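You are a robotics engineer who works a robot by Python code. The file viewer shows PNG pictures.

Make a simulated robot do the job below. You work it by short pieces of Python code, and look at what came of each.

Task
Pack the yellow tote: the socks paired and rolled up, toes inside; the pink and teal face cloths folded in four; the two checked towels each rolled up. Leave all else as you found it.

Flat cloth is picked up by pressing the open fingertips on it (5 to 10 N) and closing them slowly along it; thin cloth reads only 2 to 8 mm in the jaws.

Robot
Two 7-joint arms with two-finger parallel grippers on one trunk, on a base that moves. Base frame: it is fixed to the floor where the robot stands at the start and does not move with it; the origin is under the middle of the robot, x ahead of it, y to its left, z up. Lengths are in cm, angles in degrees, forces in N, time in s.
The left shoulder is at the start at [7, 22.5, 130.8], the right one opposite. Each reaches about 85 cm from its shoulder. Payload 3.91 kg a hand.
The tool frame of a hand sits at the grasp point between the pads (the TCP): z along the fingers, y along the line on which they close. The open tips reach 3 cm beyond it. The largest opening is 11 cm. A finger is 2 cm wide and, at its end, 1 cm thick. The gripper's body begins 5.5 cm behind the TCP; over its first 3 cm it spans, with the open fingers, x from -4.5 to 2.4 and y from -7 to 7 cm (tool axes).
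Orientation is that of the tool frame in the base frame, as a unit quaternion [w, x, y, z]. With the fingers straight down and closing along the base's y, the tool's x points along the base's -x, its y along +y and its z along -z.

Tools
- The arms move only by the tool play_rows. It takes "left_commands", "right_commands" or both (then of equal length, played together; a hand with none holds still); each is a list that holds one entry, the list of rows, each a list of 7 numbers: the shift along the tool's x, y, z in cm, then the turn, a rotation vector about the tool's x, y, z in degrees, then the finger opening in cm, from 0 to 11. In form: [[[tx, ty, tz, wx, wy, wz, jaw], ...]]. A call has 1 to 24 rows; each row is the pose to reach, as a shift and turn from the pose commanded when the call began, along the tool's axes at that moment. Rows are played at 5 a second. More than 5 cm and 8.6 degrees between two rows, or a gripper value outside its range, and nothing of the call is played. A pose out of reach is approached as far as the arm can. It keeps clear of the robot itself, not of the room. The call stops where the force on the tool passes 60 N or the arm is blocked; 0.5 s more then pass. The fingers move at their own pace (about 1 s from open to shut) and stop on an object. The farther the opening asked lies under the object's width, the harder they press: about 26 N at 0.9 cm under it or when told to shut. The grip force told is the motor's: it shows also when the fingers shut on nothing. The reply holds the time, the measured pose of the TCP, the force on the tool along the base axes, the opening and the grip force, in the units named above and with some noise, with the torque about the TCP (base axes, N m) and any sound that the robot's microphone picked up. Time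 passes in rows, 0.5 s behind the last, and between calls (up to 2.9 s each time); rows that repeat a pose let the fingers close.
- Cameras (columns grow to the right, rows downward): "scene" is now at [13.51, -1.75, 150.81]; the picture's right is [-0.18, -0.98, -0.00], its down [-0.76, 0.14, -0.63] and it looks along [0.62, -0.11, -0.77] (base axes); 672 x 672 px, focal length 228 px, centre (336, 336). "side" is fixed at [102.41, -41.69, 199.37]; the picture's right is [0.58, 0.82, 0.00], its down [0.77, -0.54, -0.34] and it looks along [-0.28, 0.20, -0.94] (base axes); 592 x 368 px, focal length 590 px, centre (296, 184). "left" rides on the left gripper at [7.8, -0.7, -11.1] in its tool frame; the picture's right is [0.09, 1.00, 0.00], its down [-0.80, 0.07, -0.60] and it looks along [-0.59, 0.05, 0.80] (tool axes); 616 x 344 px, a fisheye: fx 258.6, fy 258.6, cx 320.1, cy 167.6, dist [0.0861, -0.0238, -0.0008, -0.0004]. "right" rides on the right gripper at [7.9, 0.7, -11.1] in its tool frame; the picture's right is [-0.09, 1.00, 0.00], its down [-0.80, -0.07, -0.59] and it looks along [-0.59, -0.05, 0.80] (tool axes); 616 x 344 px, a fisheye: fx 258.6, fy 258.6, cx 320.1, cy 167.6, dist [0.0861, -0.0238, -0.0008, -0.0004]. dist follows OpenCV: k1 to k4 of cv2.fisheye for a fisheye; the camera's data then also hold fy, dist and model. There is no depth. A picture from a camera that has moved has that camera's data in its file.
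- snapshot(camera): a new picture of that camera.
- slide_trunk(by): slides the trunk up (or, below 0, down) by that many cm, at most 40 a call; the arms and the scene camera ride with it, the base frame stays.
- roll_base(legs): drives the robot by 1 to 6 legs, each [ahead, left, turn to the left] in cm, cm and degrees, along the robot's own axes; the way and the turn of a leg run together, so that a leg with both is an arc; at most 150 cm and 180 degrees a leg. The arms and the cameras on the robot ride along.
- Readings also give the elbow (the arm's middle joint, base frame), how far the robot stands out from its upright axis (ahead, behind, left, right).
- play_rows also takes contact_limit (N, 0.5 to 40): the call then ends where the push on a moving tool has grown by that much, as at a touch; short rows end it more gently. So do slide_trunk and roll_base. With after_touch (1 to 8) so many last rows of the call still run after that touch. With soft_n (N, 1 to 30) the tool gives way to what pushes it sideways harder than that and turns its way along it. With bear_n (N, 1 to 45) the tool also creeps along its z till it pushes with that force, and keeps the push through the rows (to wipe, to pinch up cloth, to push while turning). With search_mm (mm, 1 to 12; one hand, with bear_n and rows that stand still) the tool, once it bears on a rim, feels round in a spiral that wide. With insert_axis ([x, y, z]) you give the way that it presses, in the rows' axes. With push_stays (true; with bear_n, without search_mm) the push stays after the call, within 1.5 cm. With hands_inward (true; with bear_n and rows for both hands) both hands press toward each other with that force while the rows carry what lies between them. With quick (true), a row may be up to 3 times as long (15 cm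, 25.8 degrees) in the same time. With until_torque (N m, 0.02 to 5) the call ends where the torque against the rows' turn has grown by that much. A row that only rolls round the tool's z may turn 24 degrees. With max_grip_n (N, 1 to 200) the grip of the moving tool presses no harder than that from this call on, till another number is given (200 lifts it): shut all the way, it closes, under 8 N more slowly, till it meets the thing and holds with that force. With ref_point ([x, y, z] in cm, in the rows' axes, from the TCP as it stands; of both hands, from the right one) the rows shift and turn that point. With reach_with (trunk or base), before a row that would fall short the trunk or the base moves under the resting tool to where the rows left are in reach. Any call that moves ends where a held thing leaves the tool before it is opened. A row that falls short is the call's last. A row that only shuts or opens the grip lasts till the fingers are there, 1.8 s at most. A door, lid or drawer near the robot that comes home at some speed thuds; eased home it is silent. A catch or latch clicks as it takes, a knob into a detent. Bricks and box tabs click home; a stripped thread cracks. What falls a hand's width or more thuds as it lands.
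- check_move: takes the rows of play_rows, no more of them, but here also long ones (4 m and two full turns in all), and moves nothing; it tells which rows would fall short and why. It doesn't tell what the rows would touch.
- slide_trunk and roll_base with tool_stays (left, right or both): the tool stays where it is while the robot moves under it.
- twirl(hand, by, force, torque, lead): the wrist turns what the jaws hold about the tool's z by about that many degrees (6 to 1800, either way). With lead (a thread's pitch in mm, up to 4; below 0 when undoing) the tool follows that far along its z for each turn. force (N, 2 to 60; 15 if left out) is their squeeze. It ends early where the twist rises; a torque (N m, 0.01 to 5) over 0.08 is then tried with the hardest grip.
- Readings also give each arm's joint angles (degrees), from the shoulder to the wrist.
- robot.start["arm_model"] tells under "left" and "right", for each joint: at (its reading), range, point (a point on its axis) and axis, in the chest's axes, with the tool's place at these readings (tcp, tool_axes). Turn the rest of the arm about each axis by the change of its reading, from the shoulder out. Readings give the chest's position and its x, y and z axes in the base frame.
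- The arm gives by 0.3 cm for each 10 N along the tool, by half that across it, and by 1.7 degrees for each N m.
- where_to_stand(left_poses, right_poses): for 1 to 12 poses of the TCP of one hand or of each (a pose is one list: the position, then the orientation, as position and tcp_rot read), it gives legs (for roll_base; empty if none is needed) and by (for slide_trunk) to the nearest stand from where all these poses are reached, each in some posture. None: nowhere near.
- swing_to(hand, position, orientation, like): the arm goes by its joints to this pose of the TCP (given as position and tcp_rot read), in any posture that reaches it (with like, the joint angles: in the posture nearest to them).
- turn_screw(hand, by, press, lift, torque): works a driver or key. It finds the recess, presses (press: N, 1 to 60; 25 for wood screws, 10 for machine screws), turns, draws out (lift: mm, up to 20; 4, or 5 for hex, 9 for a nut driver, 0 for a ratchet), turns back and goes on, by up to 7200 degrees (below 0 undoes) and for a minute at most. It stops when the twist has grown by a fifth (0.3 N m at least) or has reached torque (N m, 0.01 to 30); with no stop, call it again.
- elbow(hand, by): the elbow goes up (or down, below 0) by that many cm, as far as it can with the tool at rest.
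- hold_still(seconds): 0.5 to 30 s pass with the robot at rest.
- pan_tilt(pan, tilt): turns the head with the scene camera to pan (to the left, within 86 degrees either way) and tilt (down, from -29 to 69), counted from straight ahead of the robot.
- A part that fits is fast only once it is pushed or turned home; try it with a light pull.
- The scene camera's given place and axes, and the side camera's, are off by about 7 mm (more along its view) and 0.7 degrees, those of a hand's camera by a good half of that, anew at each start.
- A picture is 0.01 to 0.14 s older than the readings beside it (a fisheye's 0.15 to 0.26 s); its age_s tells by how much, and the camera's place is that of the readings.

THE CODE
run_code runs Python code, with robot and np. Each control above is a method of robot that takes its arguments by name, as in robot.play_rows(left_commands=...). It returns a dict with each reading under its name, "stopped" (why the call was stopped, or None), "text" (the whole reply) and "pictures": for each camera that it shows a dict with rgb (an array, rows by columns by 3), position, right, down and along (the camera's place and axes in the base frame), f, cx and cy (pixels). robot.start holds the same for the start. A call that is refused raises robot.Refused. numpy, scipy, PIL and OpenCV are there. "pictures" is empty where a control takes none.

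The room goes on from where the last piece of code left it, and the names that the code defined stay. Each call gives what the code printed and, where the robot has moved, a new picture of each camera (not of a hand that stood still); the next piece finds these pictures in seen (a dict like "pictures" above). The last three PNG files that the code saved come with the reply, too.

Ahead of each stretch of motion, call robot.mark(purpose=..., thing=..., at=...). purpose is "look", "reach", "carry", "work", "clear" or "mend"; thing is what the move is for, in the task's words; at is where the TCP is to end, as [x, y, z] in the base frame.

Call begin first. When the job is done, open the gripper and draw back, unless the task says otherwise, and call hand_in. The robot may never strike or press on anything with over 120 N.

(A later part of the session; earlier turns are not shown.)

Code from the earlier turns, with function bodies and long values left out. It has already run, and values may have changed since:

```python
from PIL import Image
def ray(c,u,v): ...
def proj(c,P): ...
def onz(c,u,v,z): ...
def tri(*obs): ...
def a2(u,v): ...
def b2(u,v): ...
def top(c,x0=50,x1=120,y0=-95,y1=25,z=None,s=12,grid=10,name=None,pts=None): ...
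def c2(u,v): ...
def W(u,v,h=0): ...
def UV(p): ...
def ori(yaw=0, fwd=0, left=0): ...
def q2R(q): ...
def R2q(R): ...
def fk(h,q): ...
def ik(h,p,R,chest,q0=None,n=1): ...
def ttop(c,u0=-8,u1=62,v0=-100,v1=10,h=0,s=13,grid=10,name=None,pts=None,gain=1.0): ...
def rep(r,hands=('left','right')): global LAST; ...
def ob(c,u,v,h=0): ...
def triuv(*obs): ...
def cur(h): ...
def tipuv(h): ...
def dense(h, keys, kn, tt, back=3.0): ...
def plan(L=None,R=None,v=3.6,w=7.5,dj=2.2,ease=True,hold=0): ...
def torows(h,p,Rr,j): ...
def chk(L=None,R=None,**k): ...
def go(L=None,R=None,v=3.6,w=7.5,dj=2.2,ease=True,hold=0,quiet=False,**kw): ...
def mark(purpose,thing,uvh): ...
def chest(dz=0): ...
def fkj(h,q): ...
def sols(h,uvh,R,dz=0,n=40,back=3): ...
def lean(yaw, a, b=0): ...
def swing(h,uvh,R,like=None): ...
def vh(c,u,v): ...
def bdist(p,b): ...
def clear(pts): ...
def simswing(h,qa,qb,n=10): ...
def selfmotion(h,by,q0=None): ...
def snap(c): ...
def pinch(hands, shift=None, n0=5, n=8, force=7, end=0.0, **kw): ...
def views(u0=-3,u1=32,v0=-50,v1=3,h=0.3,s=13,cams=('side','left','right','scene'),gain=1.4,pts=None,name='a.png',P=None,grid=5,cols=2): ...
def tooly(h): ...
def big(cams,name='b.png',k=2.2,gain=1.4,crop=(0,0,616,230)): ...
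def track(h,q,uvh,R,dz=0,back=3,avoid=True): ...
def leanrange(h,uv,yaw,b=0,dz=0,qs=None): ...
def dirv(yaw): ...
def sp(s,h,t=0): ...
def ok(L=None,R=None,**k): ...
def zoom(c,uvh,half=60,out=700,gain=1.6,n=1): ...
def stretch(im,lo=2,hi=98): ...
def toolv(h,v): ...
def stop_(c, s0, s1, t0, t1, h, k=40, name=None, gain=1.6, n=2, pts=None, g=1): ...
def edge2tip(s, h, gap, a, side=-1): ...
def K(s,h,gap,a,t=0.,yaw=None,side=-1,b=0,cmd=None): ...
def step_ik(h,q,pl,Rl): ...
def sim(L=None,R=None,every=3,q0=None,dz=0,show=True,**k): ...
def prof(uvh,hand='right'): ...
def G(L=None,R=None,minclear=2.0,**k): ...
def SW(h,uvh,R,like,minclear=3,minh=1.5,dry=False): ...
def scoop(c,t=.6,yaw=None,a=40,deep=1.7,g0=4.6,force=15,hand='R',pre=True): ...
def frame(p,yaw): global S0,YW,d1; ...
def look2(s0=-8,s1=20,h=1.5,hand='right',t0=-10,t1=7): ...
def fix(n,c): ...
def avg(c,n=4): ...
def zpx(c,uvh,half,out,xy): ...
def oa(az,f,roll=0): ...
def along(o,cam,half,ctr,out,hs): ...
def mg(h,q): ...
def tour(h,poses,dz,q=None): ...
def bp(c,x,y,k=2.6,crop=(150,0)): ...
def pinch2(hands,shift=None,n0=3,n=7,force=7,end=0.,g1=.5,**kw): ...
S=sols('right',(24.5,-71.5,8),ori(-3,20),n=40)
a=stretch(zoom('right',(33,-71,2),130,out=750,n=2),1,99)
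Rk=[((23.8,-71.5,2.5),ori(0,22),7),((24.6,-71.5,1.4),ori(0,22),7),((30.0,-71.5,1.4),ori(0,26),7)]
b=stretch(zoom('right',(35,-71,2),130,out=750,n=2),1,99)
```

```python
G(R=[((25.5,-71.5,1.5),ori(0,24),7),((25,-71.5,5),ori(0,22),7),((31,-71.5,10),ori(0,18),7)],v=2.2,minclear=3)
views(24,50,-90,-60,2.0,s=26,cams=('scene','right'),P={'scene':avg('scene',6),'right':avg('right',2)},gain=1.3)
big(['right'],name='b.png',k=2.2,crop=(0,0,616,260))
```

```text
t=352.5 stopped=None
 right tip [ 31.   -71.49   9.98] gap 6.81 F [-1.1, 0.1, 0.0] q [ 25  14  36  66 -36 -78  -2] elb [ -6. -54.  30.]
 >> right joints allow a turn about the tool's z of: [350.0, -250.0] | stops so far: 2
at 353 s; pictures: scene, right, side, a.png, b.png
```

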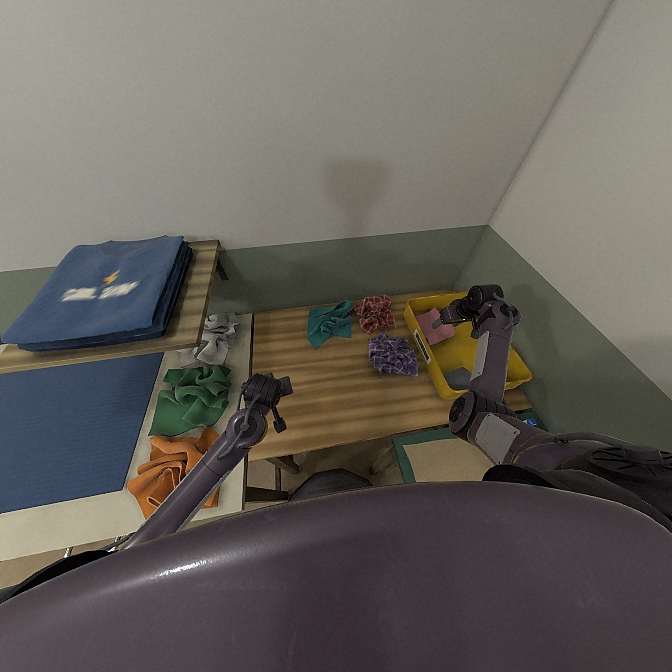

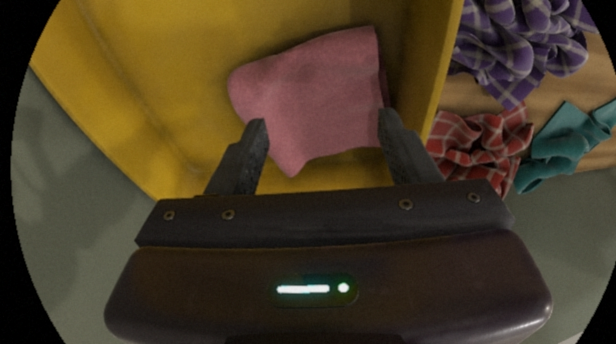

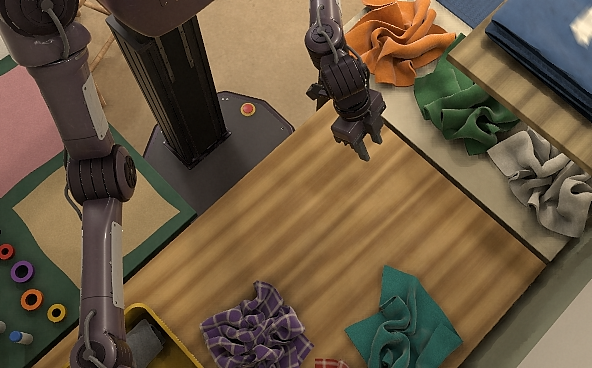

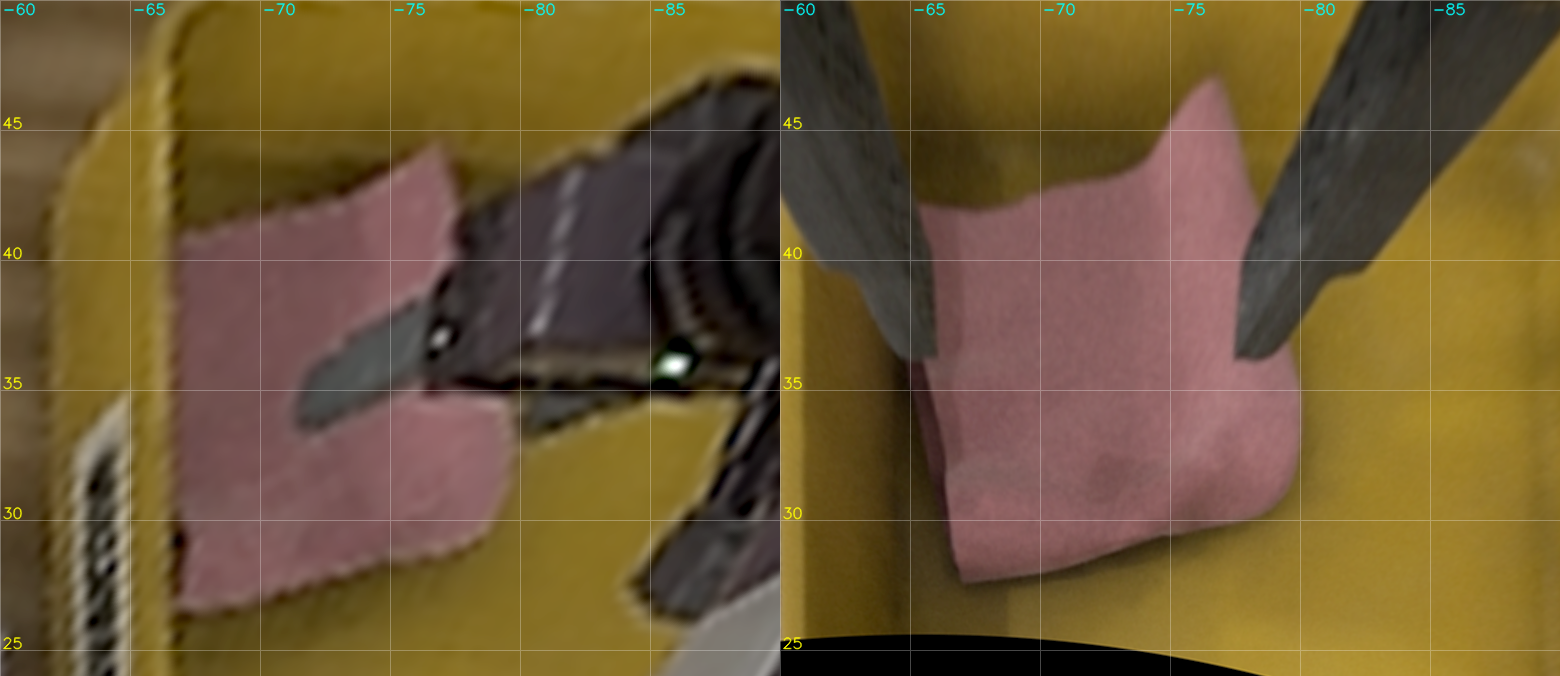

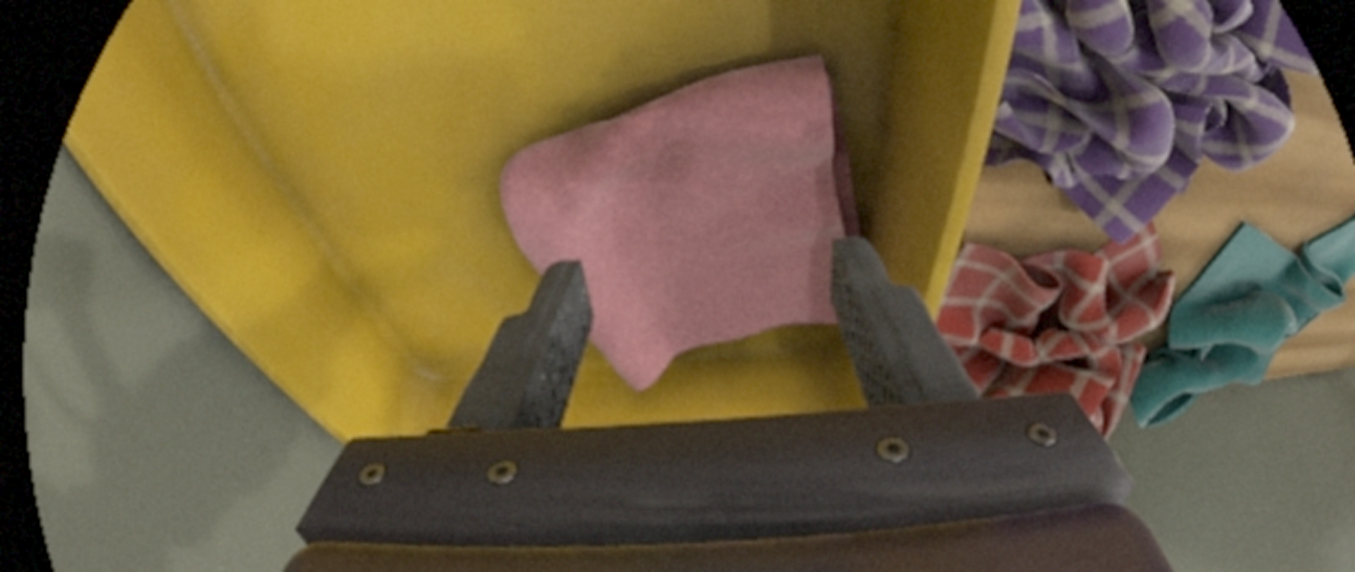

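```python
mark('work','pink face cloth',(39,-72.3,2))
print(ok(None,[((35,-72.2,6),ori(6,32),6.4),((36.2,-72.2,1.9),ori(6,36),6.4),((39.2,-72.4,1.9),ori(-2,38),6.4)]))
G(R=[((35,-72.2,6),ori(6,32),6.4),((36.2,-72.2,3.2),ori(6,36),6.4)],v=2.4,minclear=1,quiet=True)
r=go(R=[((36.2,-72.2,1.4),None,6.4)],v=.3,ease=False,contact_limit=6)
big(['right'],name='b.png',k=2.2,crop=(0,0,616,260))
```

```text
6 rows: every row is in reach
t=355.7 stopped=stopped in row 6 (right hand): the force on the tool changed by as much as was asked; the commanded pose now lies on the row's line, as far along as the tool got
 right tip [ 36.32 -72.19   2.46] gap 6.41 F [-1.3, -1.3, 2.0] q [ 25  19  30  45 -29 -40 -15] elb [ -6. -56.  31.]
 >> right joints allow a turn about the tool's z of: [340.0, -290.0] | stops so far: 2 | stopped in row 6 (right hand): the force on the tool changed by as much as was asked; the commanded pose now lies on the row's line, as far along as the tool got
at 356 s; pictures: scene, right, side, b.png
```

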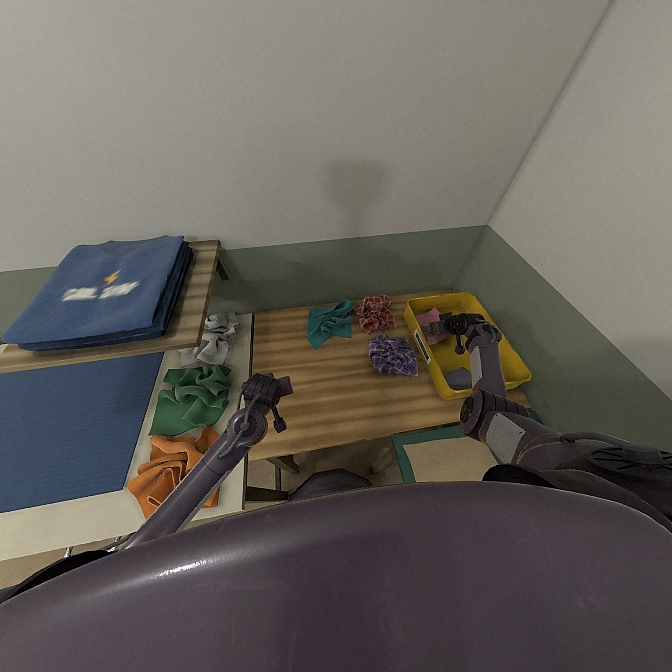

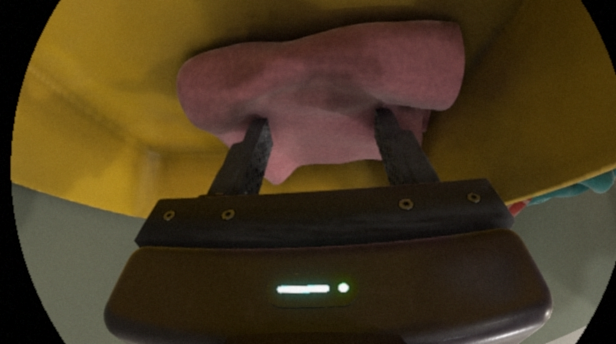

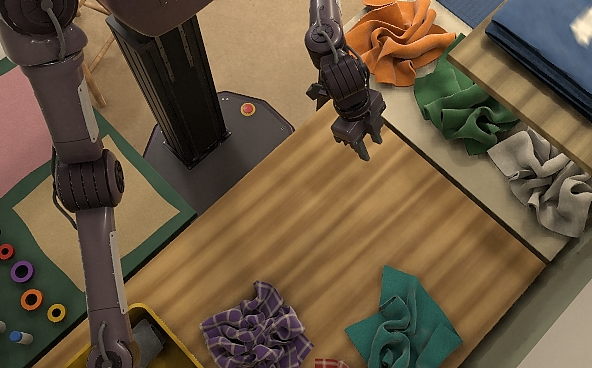

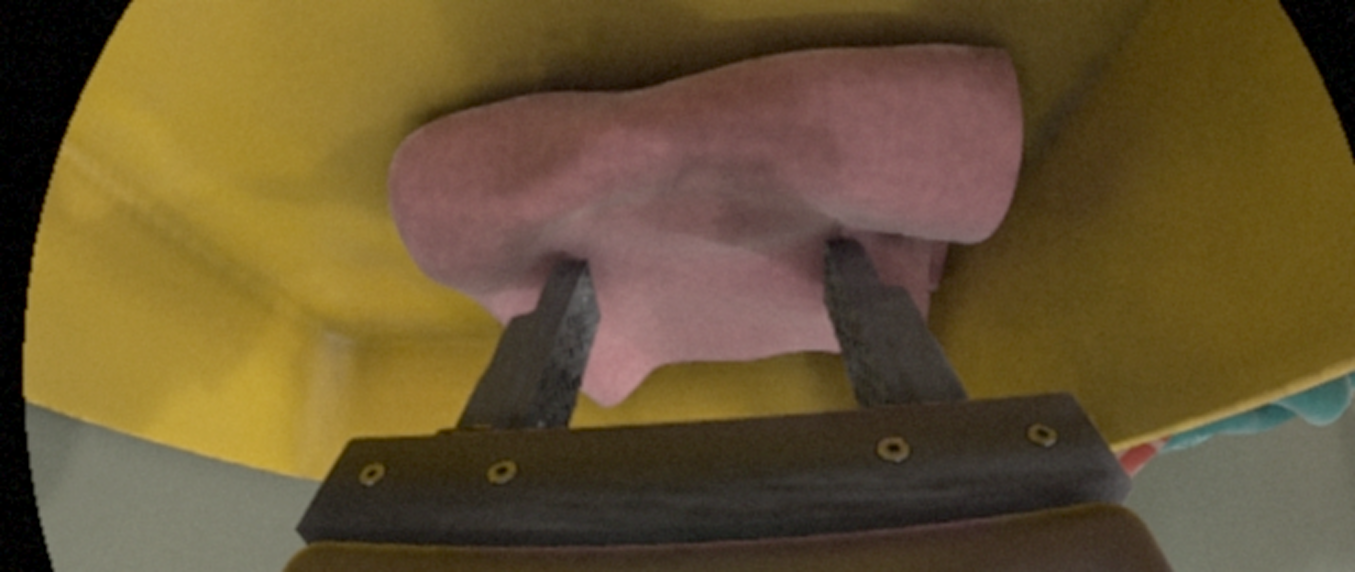

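```python
G(R=[((36.4,-72.2,2.25),ori(6,36),6.4),((39.0,-72.5,2.27),ori(-3,38),6.4)],v=.7,w=3,minclear=1)
G(R=[((38.3,-72.5,5),ori(-3,36),6.4),((33.5,-71.5,11),ori(0,22),6.4)],v=2.6,minclear=1)
views(24,50,-90,-60,2.0,s=26,cams=('scene','right'),P={'scene':avg('scene',6),'right':avg('right',2)},gain=1.3)
big(['right'],name='b.png',k=2.2,crop=(0,0,616,260))
```

```text
t=357.1 stopped=None
 right tip [ 38.91 -72.55   2.31] gap 6.41 F [-2.3, 0.7, 3.9] q [ 32  19  32  34 -24 -37 -14] elb [ -3. -56.  33.]
 >> right joints allow a turn about the tool's z of: [330.0, -300.0] | stops so far: 2
t=358.8 stopped=None
 right tip [ 33.48 -71.5   10.77] gap 6.41 F [-0.4, -0.9, -1.5] q [ 26  15  35  63 -36 -72  -1] elb [ -5. -54.  31.]
 >> right joints allow a turn about the tool's z of: [350.0, -250.0] | stops so far: 2
at 359 s; pictures: scene, right, side, a.png, b.png
```

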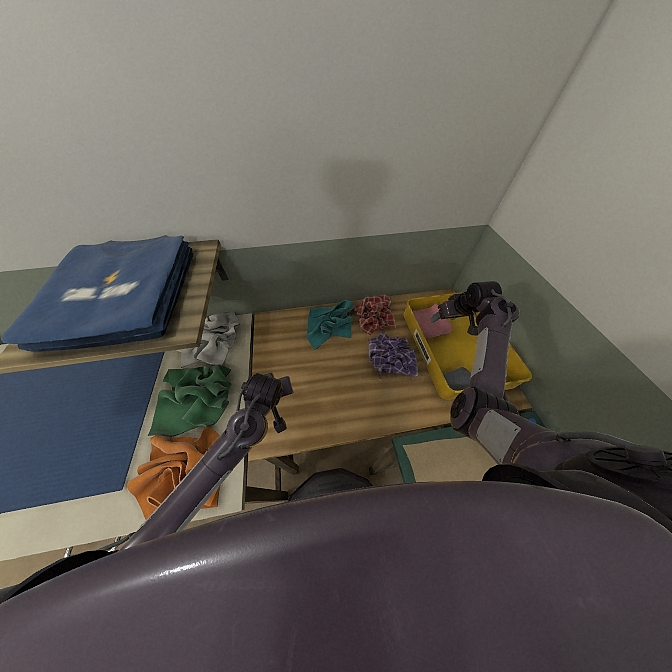

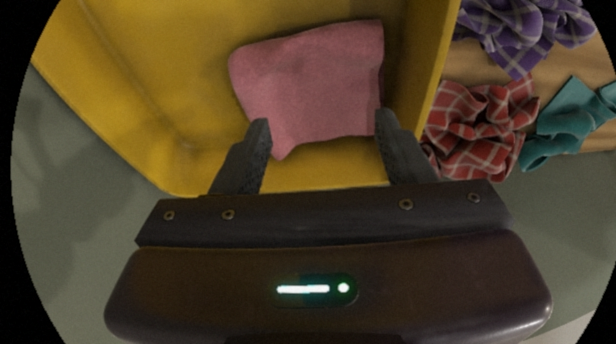

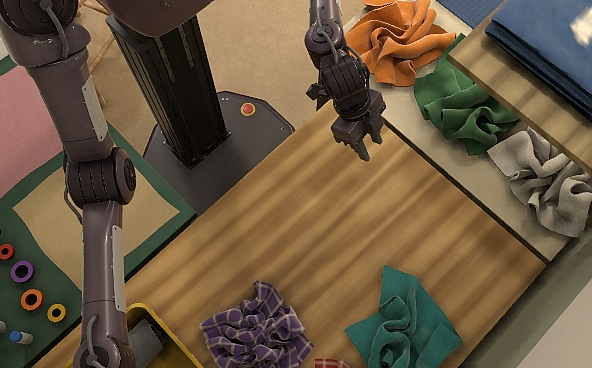

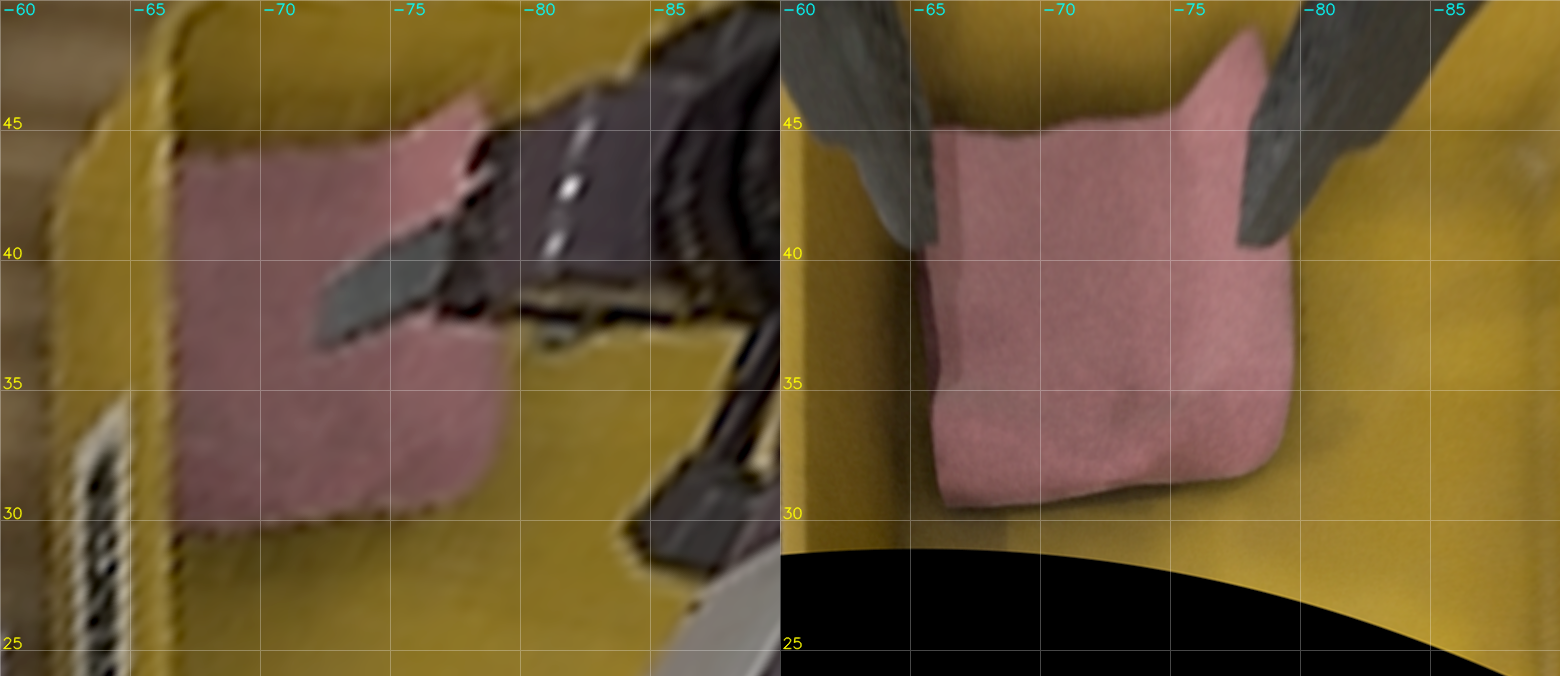

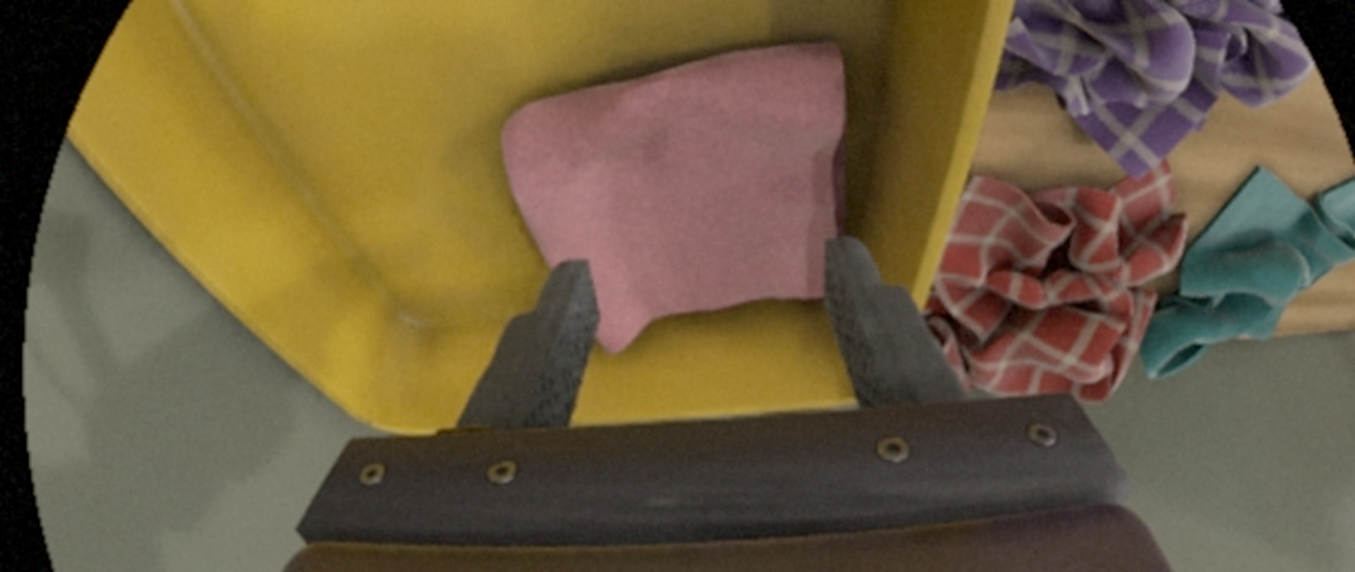

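```python
cs=avg('side',6)
ttop(cs,28,58,-46,-16,0.3,s=30,grid=5,name='a.png',gain=1.3)
Lk=[((25,-17,8),oa(10,32),3.6),((33.5,-24.6,5),oa(10,38),3.6)]
Rk=[((32.5,-62,15),oa(0,26),4.5),((35,-46,14),oa(-3,30),3.6)]
print(ok(Lk,Rk));o=sim(Lk,Rk,every=3)
print(ok(Lk+[((37,-24.6,.8),oa(10,38),3.6)],Rk+[(None,None,None)]))
```

```text
9 rows: every row is in reach
l 0 err 0.0 [  1  22 -44 107  21 -77  36] elb [-18.  10.  28.] (12.4, 'Lshelf', 3)
l 3 err 0.0 [ 17  14 -56  90  26 -73  41] elb [-10.   6.  28.] (15.9, 'Lshelf', 3)
l 6 err 0.0 [ 26   3 -59  70  26 -64  44] elb [-6.  0. 29.] (14.5, 'table', 4)
l 8 err 0.0 [ 29  -2 -59  60  24 -60  46] elb [-5. -3. 30.] (13.0, 'table', 4)
left worst (12.4, 'Lshelf', 3)
r 0 err 0.0 [ 26  13  35  67 -36 -74   0] elb [ -6. -53.  30.] (14.4, 'tote', 4)
r 3 err 0.0 [ 18   3  29  86 -36 -78   7] elb [ -9. -48.  28.] (17.3, 'tote', 4)
r 6 err 0.0 [ 13   5   9  91 -23 -74  17] elb [-11. -48.  27.] (19.2, 'Rshelf', 0)
r 8 err 0.0 [ 13   7  -2  91 -16 -72  22] elb [-11. -49.  27.] (18.7, 'Rshelf', 0)
right worst (14.4, 'tote', 4)
11 rows: every row is in reach
at 359 s; pictures: scene, side, a.png
```

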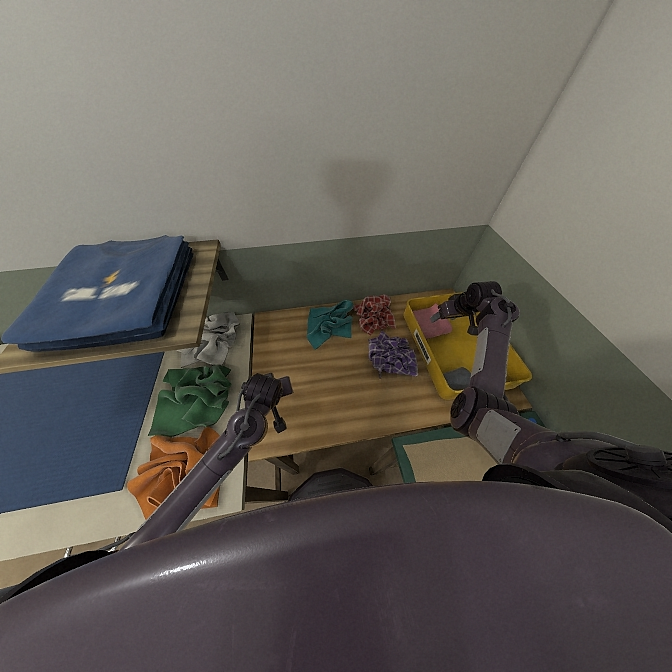

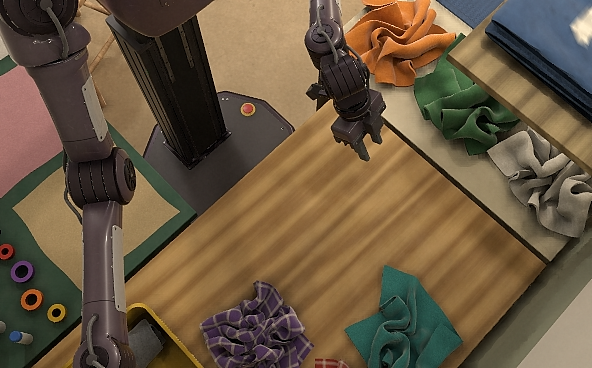

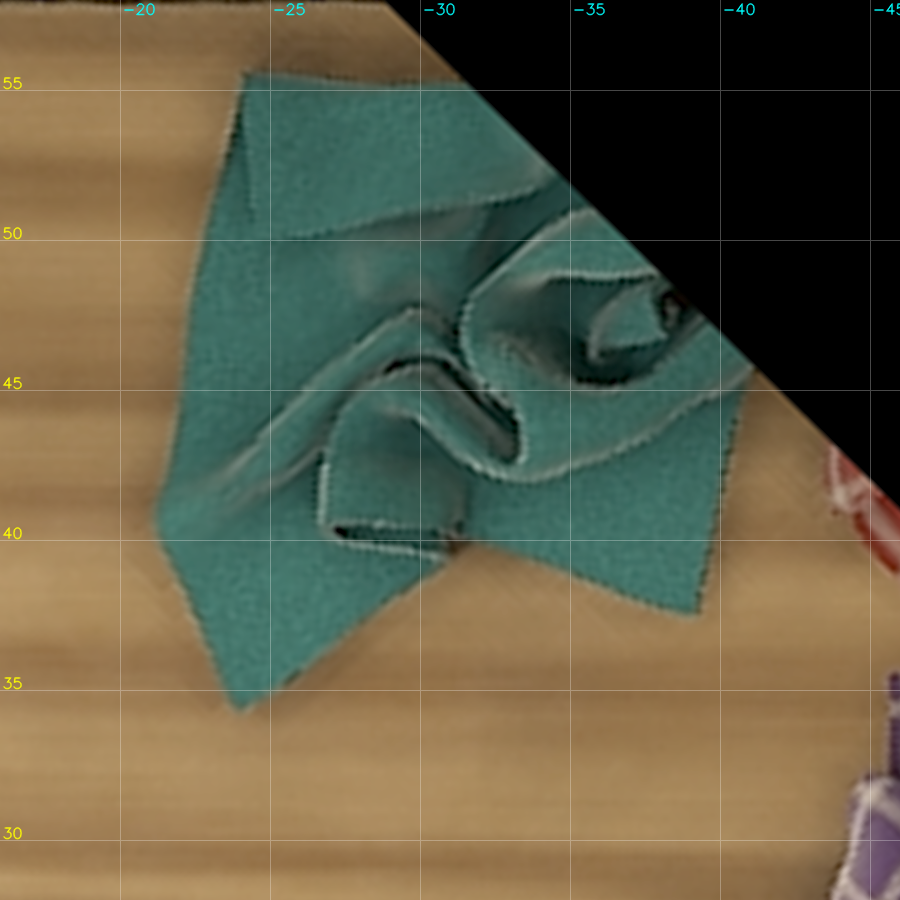

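```python
Lk=[((25,-17.5,8),oa(14,33),3.4),((34.6,-26,4.2),oa(18,39),3.3)]
Rk=[((32.5,-63,15),oa(0,26),4.5),((34.5,-48,14),oa(-3,30),3.4)]
print(ok(Lk+[((38,-25.7,.8),oa(18,39),3.3)],Rk+[(None,None,None)]))
mark('reach','teal face cloth',(37.8,-25.7,.9))
G(Lk,Rk,v=3.8)
views(28,52,-46,-16,0.3,s=24,cams=('left','right'),gain=1.3,grid=2)
```

```text
10 rows: left hand would fall short: row 10 (row 10: the arm would meet the robot's body; short by 0.7 cm and 0.0 degrees; the last pose is in reach with the trunk moved by -10.0 cm)
t=361.5 stopped=None
 left tip [ 34.55 -26.     4.16] gap 3.28 F [1.0, -1.1, 2.4] q [ 33  -9 -62  48  28 -60  53] elb [-3. -6. 32.]
 right tip [ 34.44 -47.99  13.91] gap 3.42 F [-1.0, -0.5, -0.6] q [ 11   6   2  93 -18 -73  20] elb [-12. -48.  27.]
 >> left joints allow a turn about the tool's z of: [260.0, 0.0] | right joints allow a turn about the tool's z of: [90.0, -320.0] | stops so far: 2
at 362 s; pictures: scene, right, left, side, a.png
```

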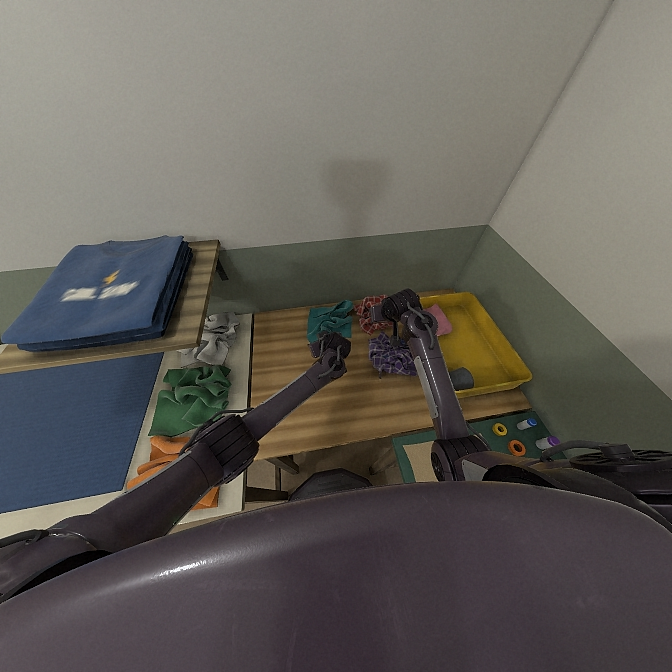

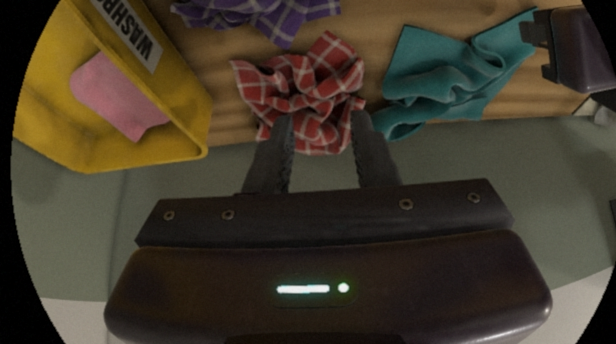

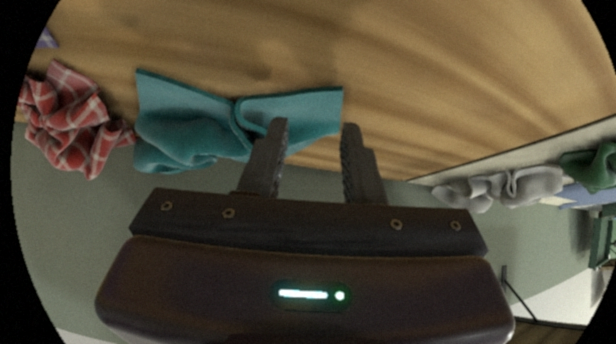

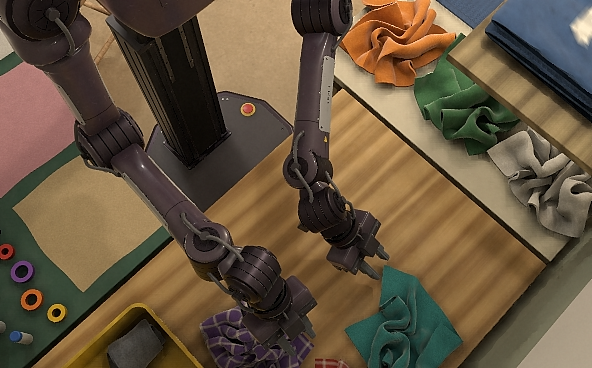

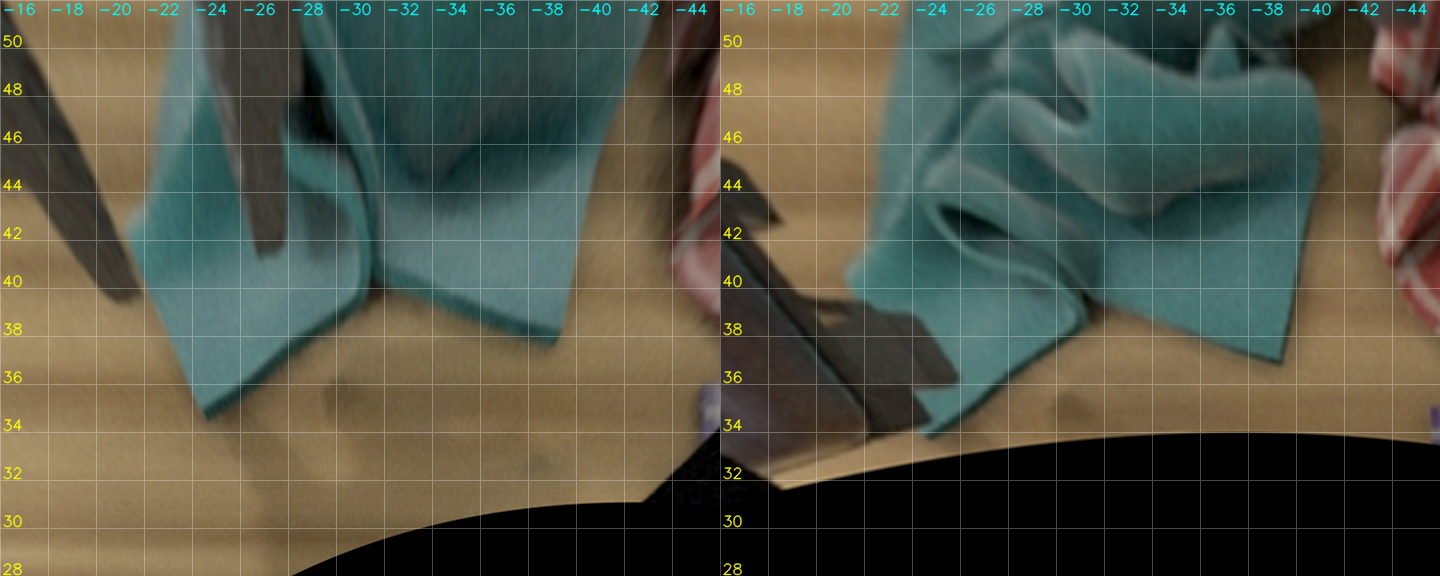

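```python
for a_,f_ in ((18,43),(14,40),(12,38),(14,43)):
    print(a_,f_,ok([((36.5,-26,2),oa(a_,f_),3.3),((38.4,-25.7,.6),oa(a_,f_),3.3)],None))
Image.fromarray(np.hstack([stretch(zoom('right',(38,-72,2),60,out=750,n=6),1,99),stretch(zoom('right',(47,-51,2),75,out=750,n=4),1,99)])).save('a.png')
```

```text
18 43 2 rows: left hand would fall short: row 2 (row 2: the arm would meet the robot's body; short by 0.9 cm and 0.0 degrees; the last pose is in reach with the trunk moved by -10.0 cm)
14 40 2 rows: every row is in reach
12 38 3 rows: every row is in reach
14 43 3 rows: every row is in reach
at 362 s; pictures: scene, side, a.png
```

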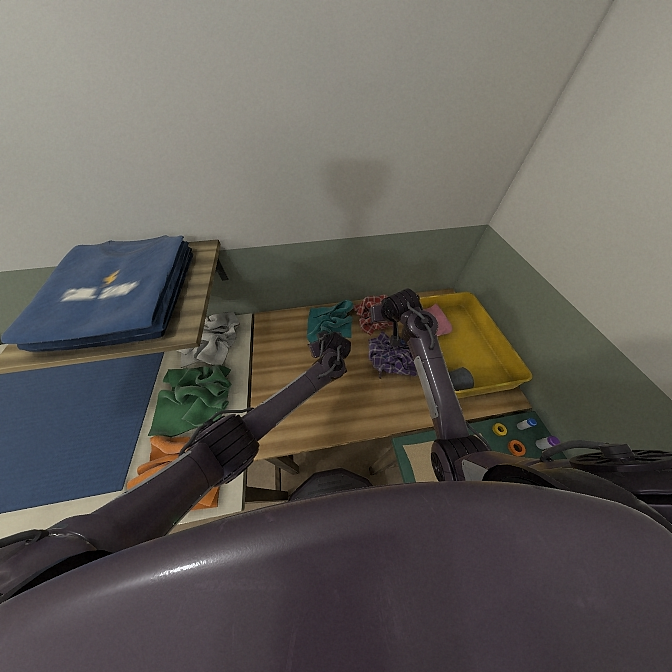

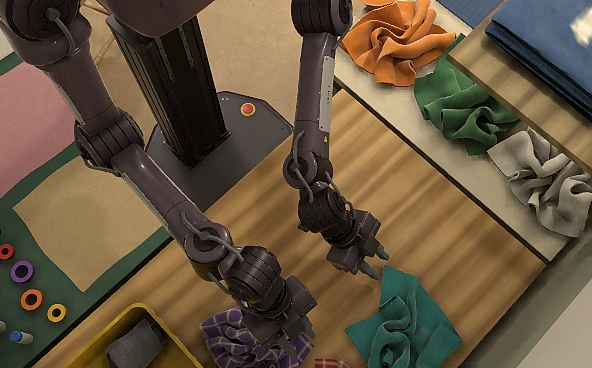

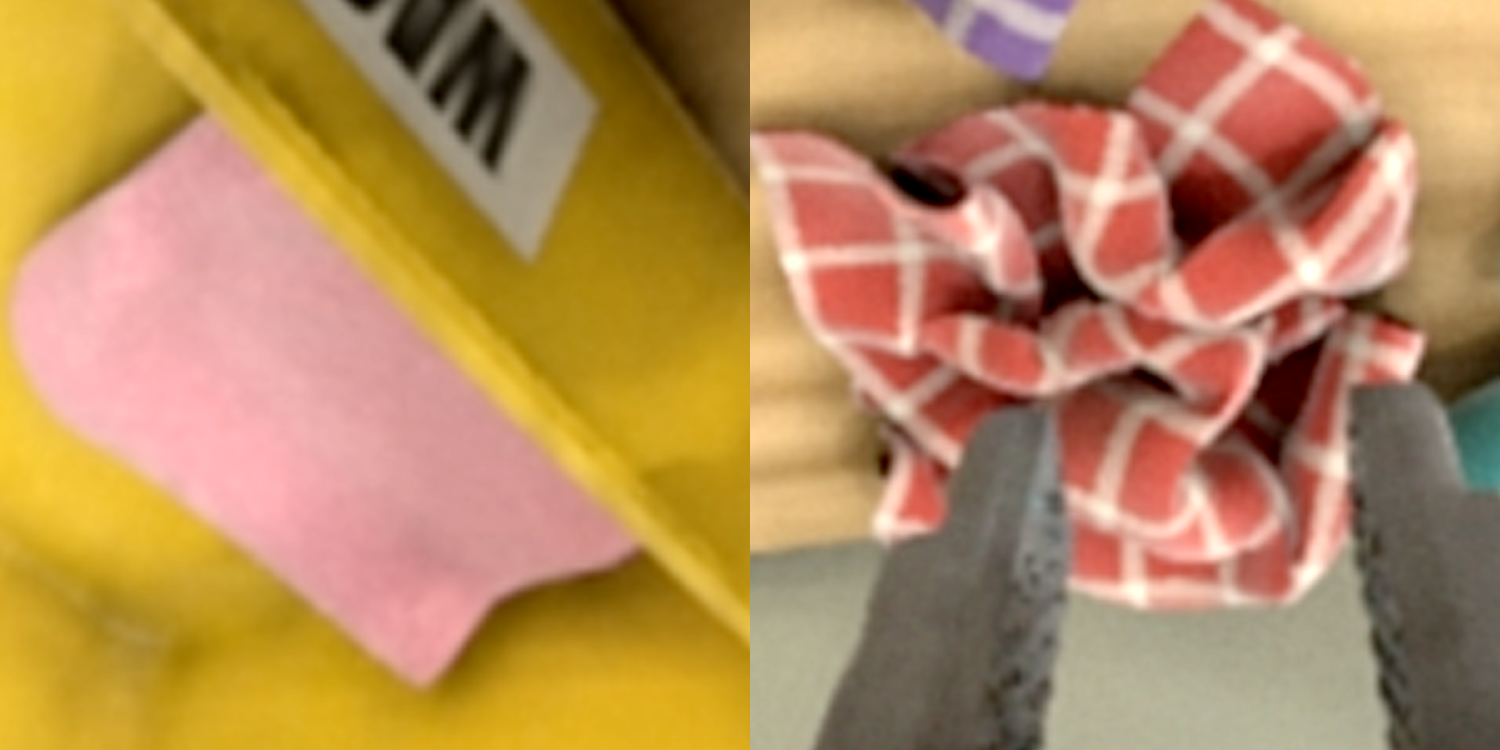

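```python
G(L=[((36.8,-26.4,2.4),oa(14,38),3.3),((37.8,-26.25,1.3),oa(14,38),3.3)],v=2,quiet=True)
a=stretch(zoom('left',(38,-26,0.5),70,out=700,n=1),1,99)
pinch2(['left'],n0=3,n=6,force=7)
b=stretch(zoom('left',(38,-26,0.5),70,out=700,n=1),1,99)
Image.fromarray(np.hstack([a,b])).save('a.png')
```

```text
t=372.3 stopped=None
 left tip [ 38.45 -26.2    0.87] gap 0.64 F [-1.0, -2.9, 7.2] q [ 48 -15 -77  22  -7 -47  93] elb [  2. -10.  37.]
 >> left joints allow a turn about the tool's z of: [0.0, 0.0] | stops so far: 2
at 372 s; pictures: scene, left, side, a.png
```

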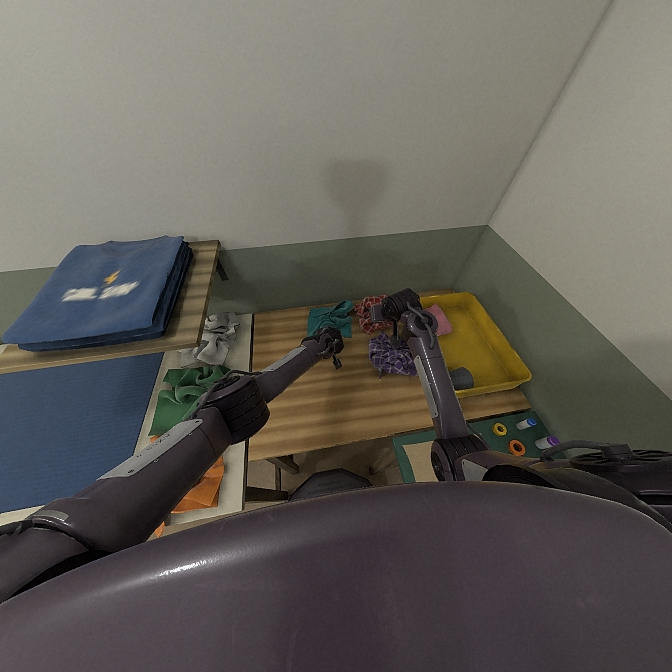

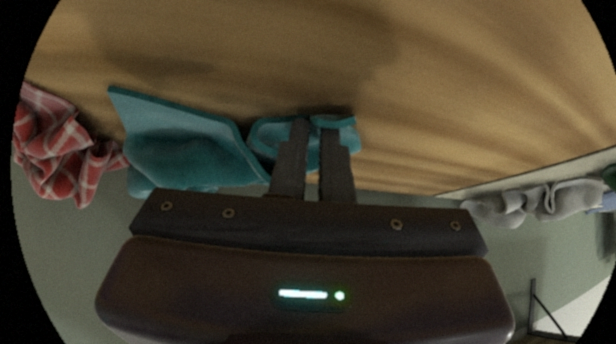

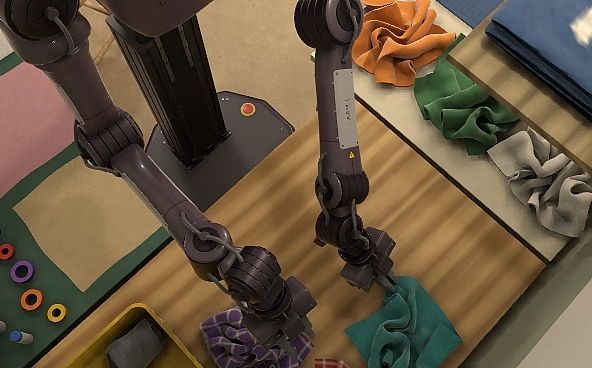

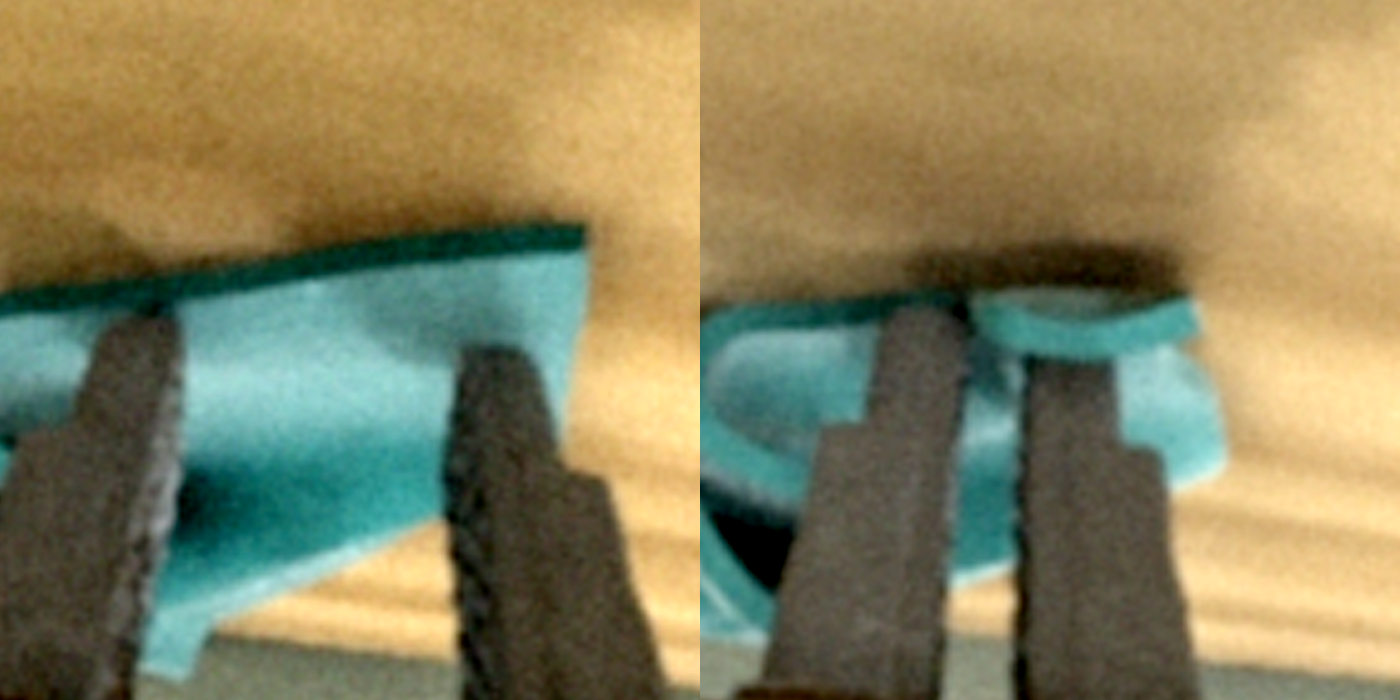

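```python
Lk=[((37.3,-23,2.5),oa(4,38),0),((37,-17.5,3.5),oa(-14,38),0)]
Rk=[((35,-44,11),oa(-7,30),3.3),((36.5,-37.2,4.5),oa(-10,30),3.3)]
print(ok(Lk,Rk,v=2.2));o=sim(Lk,Rk,every=2,v=2.2)
mark('reach','teal face cloth',(39.6,-37,.8))
G(Lk,Rk,v=2.2)
views(28,52,-46,-12,0.3,s=22,cams=('side','right'),gain=1.3,grid=2)
```

```text
8 rows: every row is in reach
l 0 err 0.0 [ 47 -10 -78  30  -9 -48  93] elb [ 2. -7. 37.] (9.3, 'table', 4)
l 2 err 0.0 [ 47   4 -79  50 -14 -49  91] elb [ 2.  0. 36.] (8.8, 'Lshelf', 2)
l 4 err 0.0 [ 47  13 -80  59 -17 -44  89] elb [ 2.  5. 36.] (5.7, 'Lshelf', 2)
l 6 err 0.0 [ 48  19 -81  64 -19 -37  85] elb [ 2.  8. 37.] (3.0, 'Lshelf', 2)
l 7 err 0.0 [ 49  20 -81  64 -19 -35  84] elb [ 2.  9. 37.] (2.5, 'Lshelf', 2)
left worst (2.5, 'Lshelf', 2)
r 0 err 0.0 [ 12   7  -1  90 -15 -72  21] elb [-12. -49.  27.] (18.4, 'Rshelf', 0)
r 2 err 0.0 [ 13  10 -11  86  -6 -69  26] elb [-11. -50.  27.] (18.1, 'Rshelf', 0)
r 4 err 0.0 [ 16  10 -19  80   0 -65  29] elb [-10. -49.  28.] (17.4, 'table', 4)
r 6 err 0.0 [ 19   7 -25  72   5 -61  31] elb [ -8. -48.  28.] (14.5, 'table', 4)
r 7 err 0.0 [ 20   7 -26  70   6 -60  31] elb [ -8. -48.  28.] (13.8, 'table', 4)
right worst (13.8, 'table', 4)
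t=375.0 stopped=None
 left tip [ 37.04 -17.32   3.16] gap 0.35 F [1.0, -1.9, 0.8] q [ 49  21 -83  65 -18 -35  85] elb [ 2.  9. 37.]
 right tip [ 36.51 -37.1    4.47] gap 3.42 F [-0.4, 0.2, -0.5] q [ 19   7 -27  71   6 -61  31] elb [ -8. -48.  28.]
 >> left joints allow a turn about the tool's z of: [320.0, -170.0] | right joints allow a turn about the tool's z of: [60.0, -340.0] | stops so far: 2
at 375 s; pictures: scene, right, left, side, a.png
```

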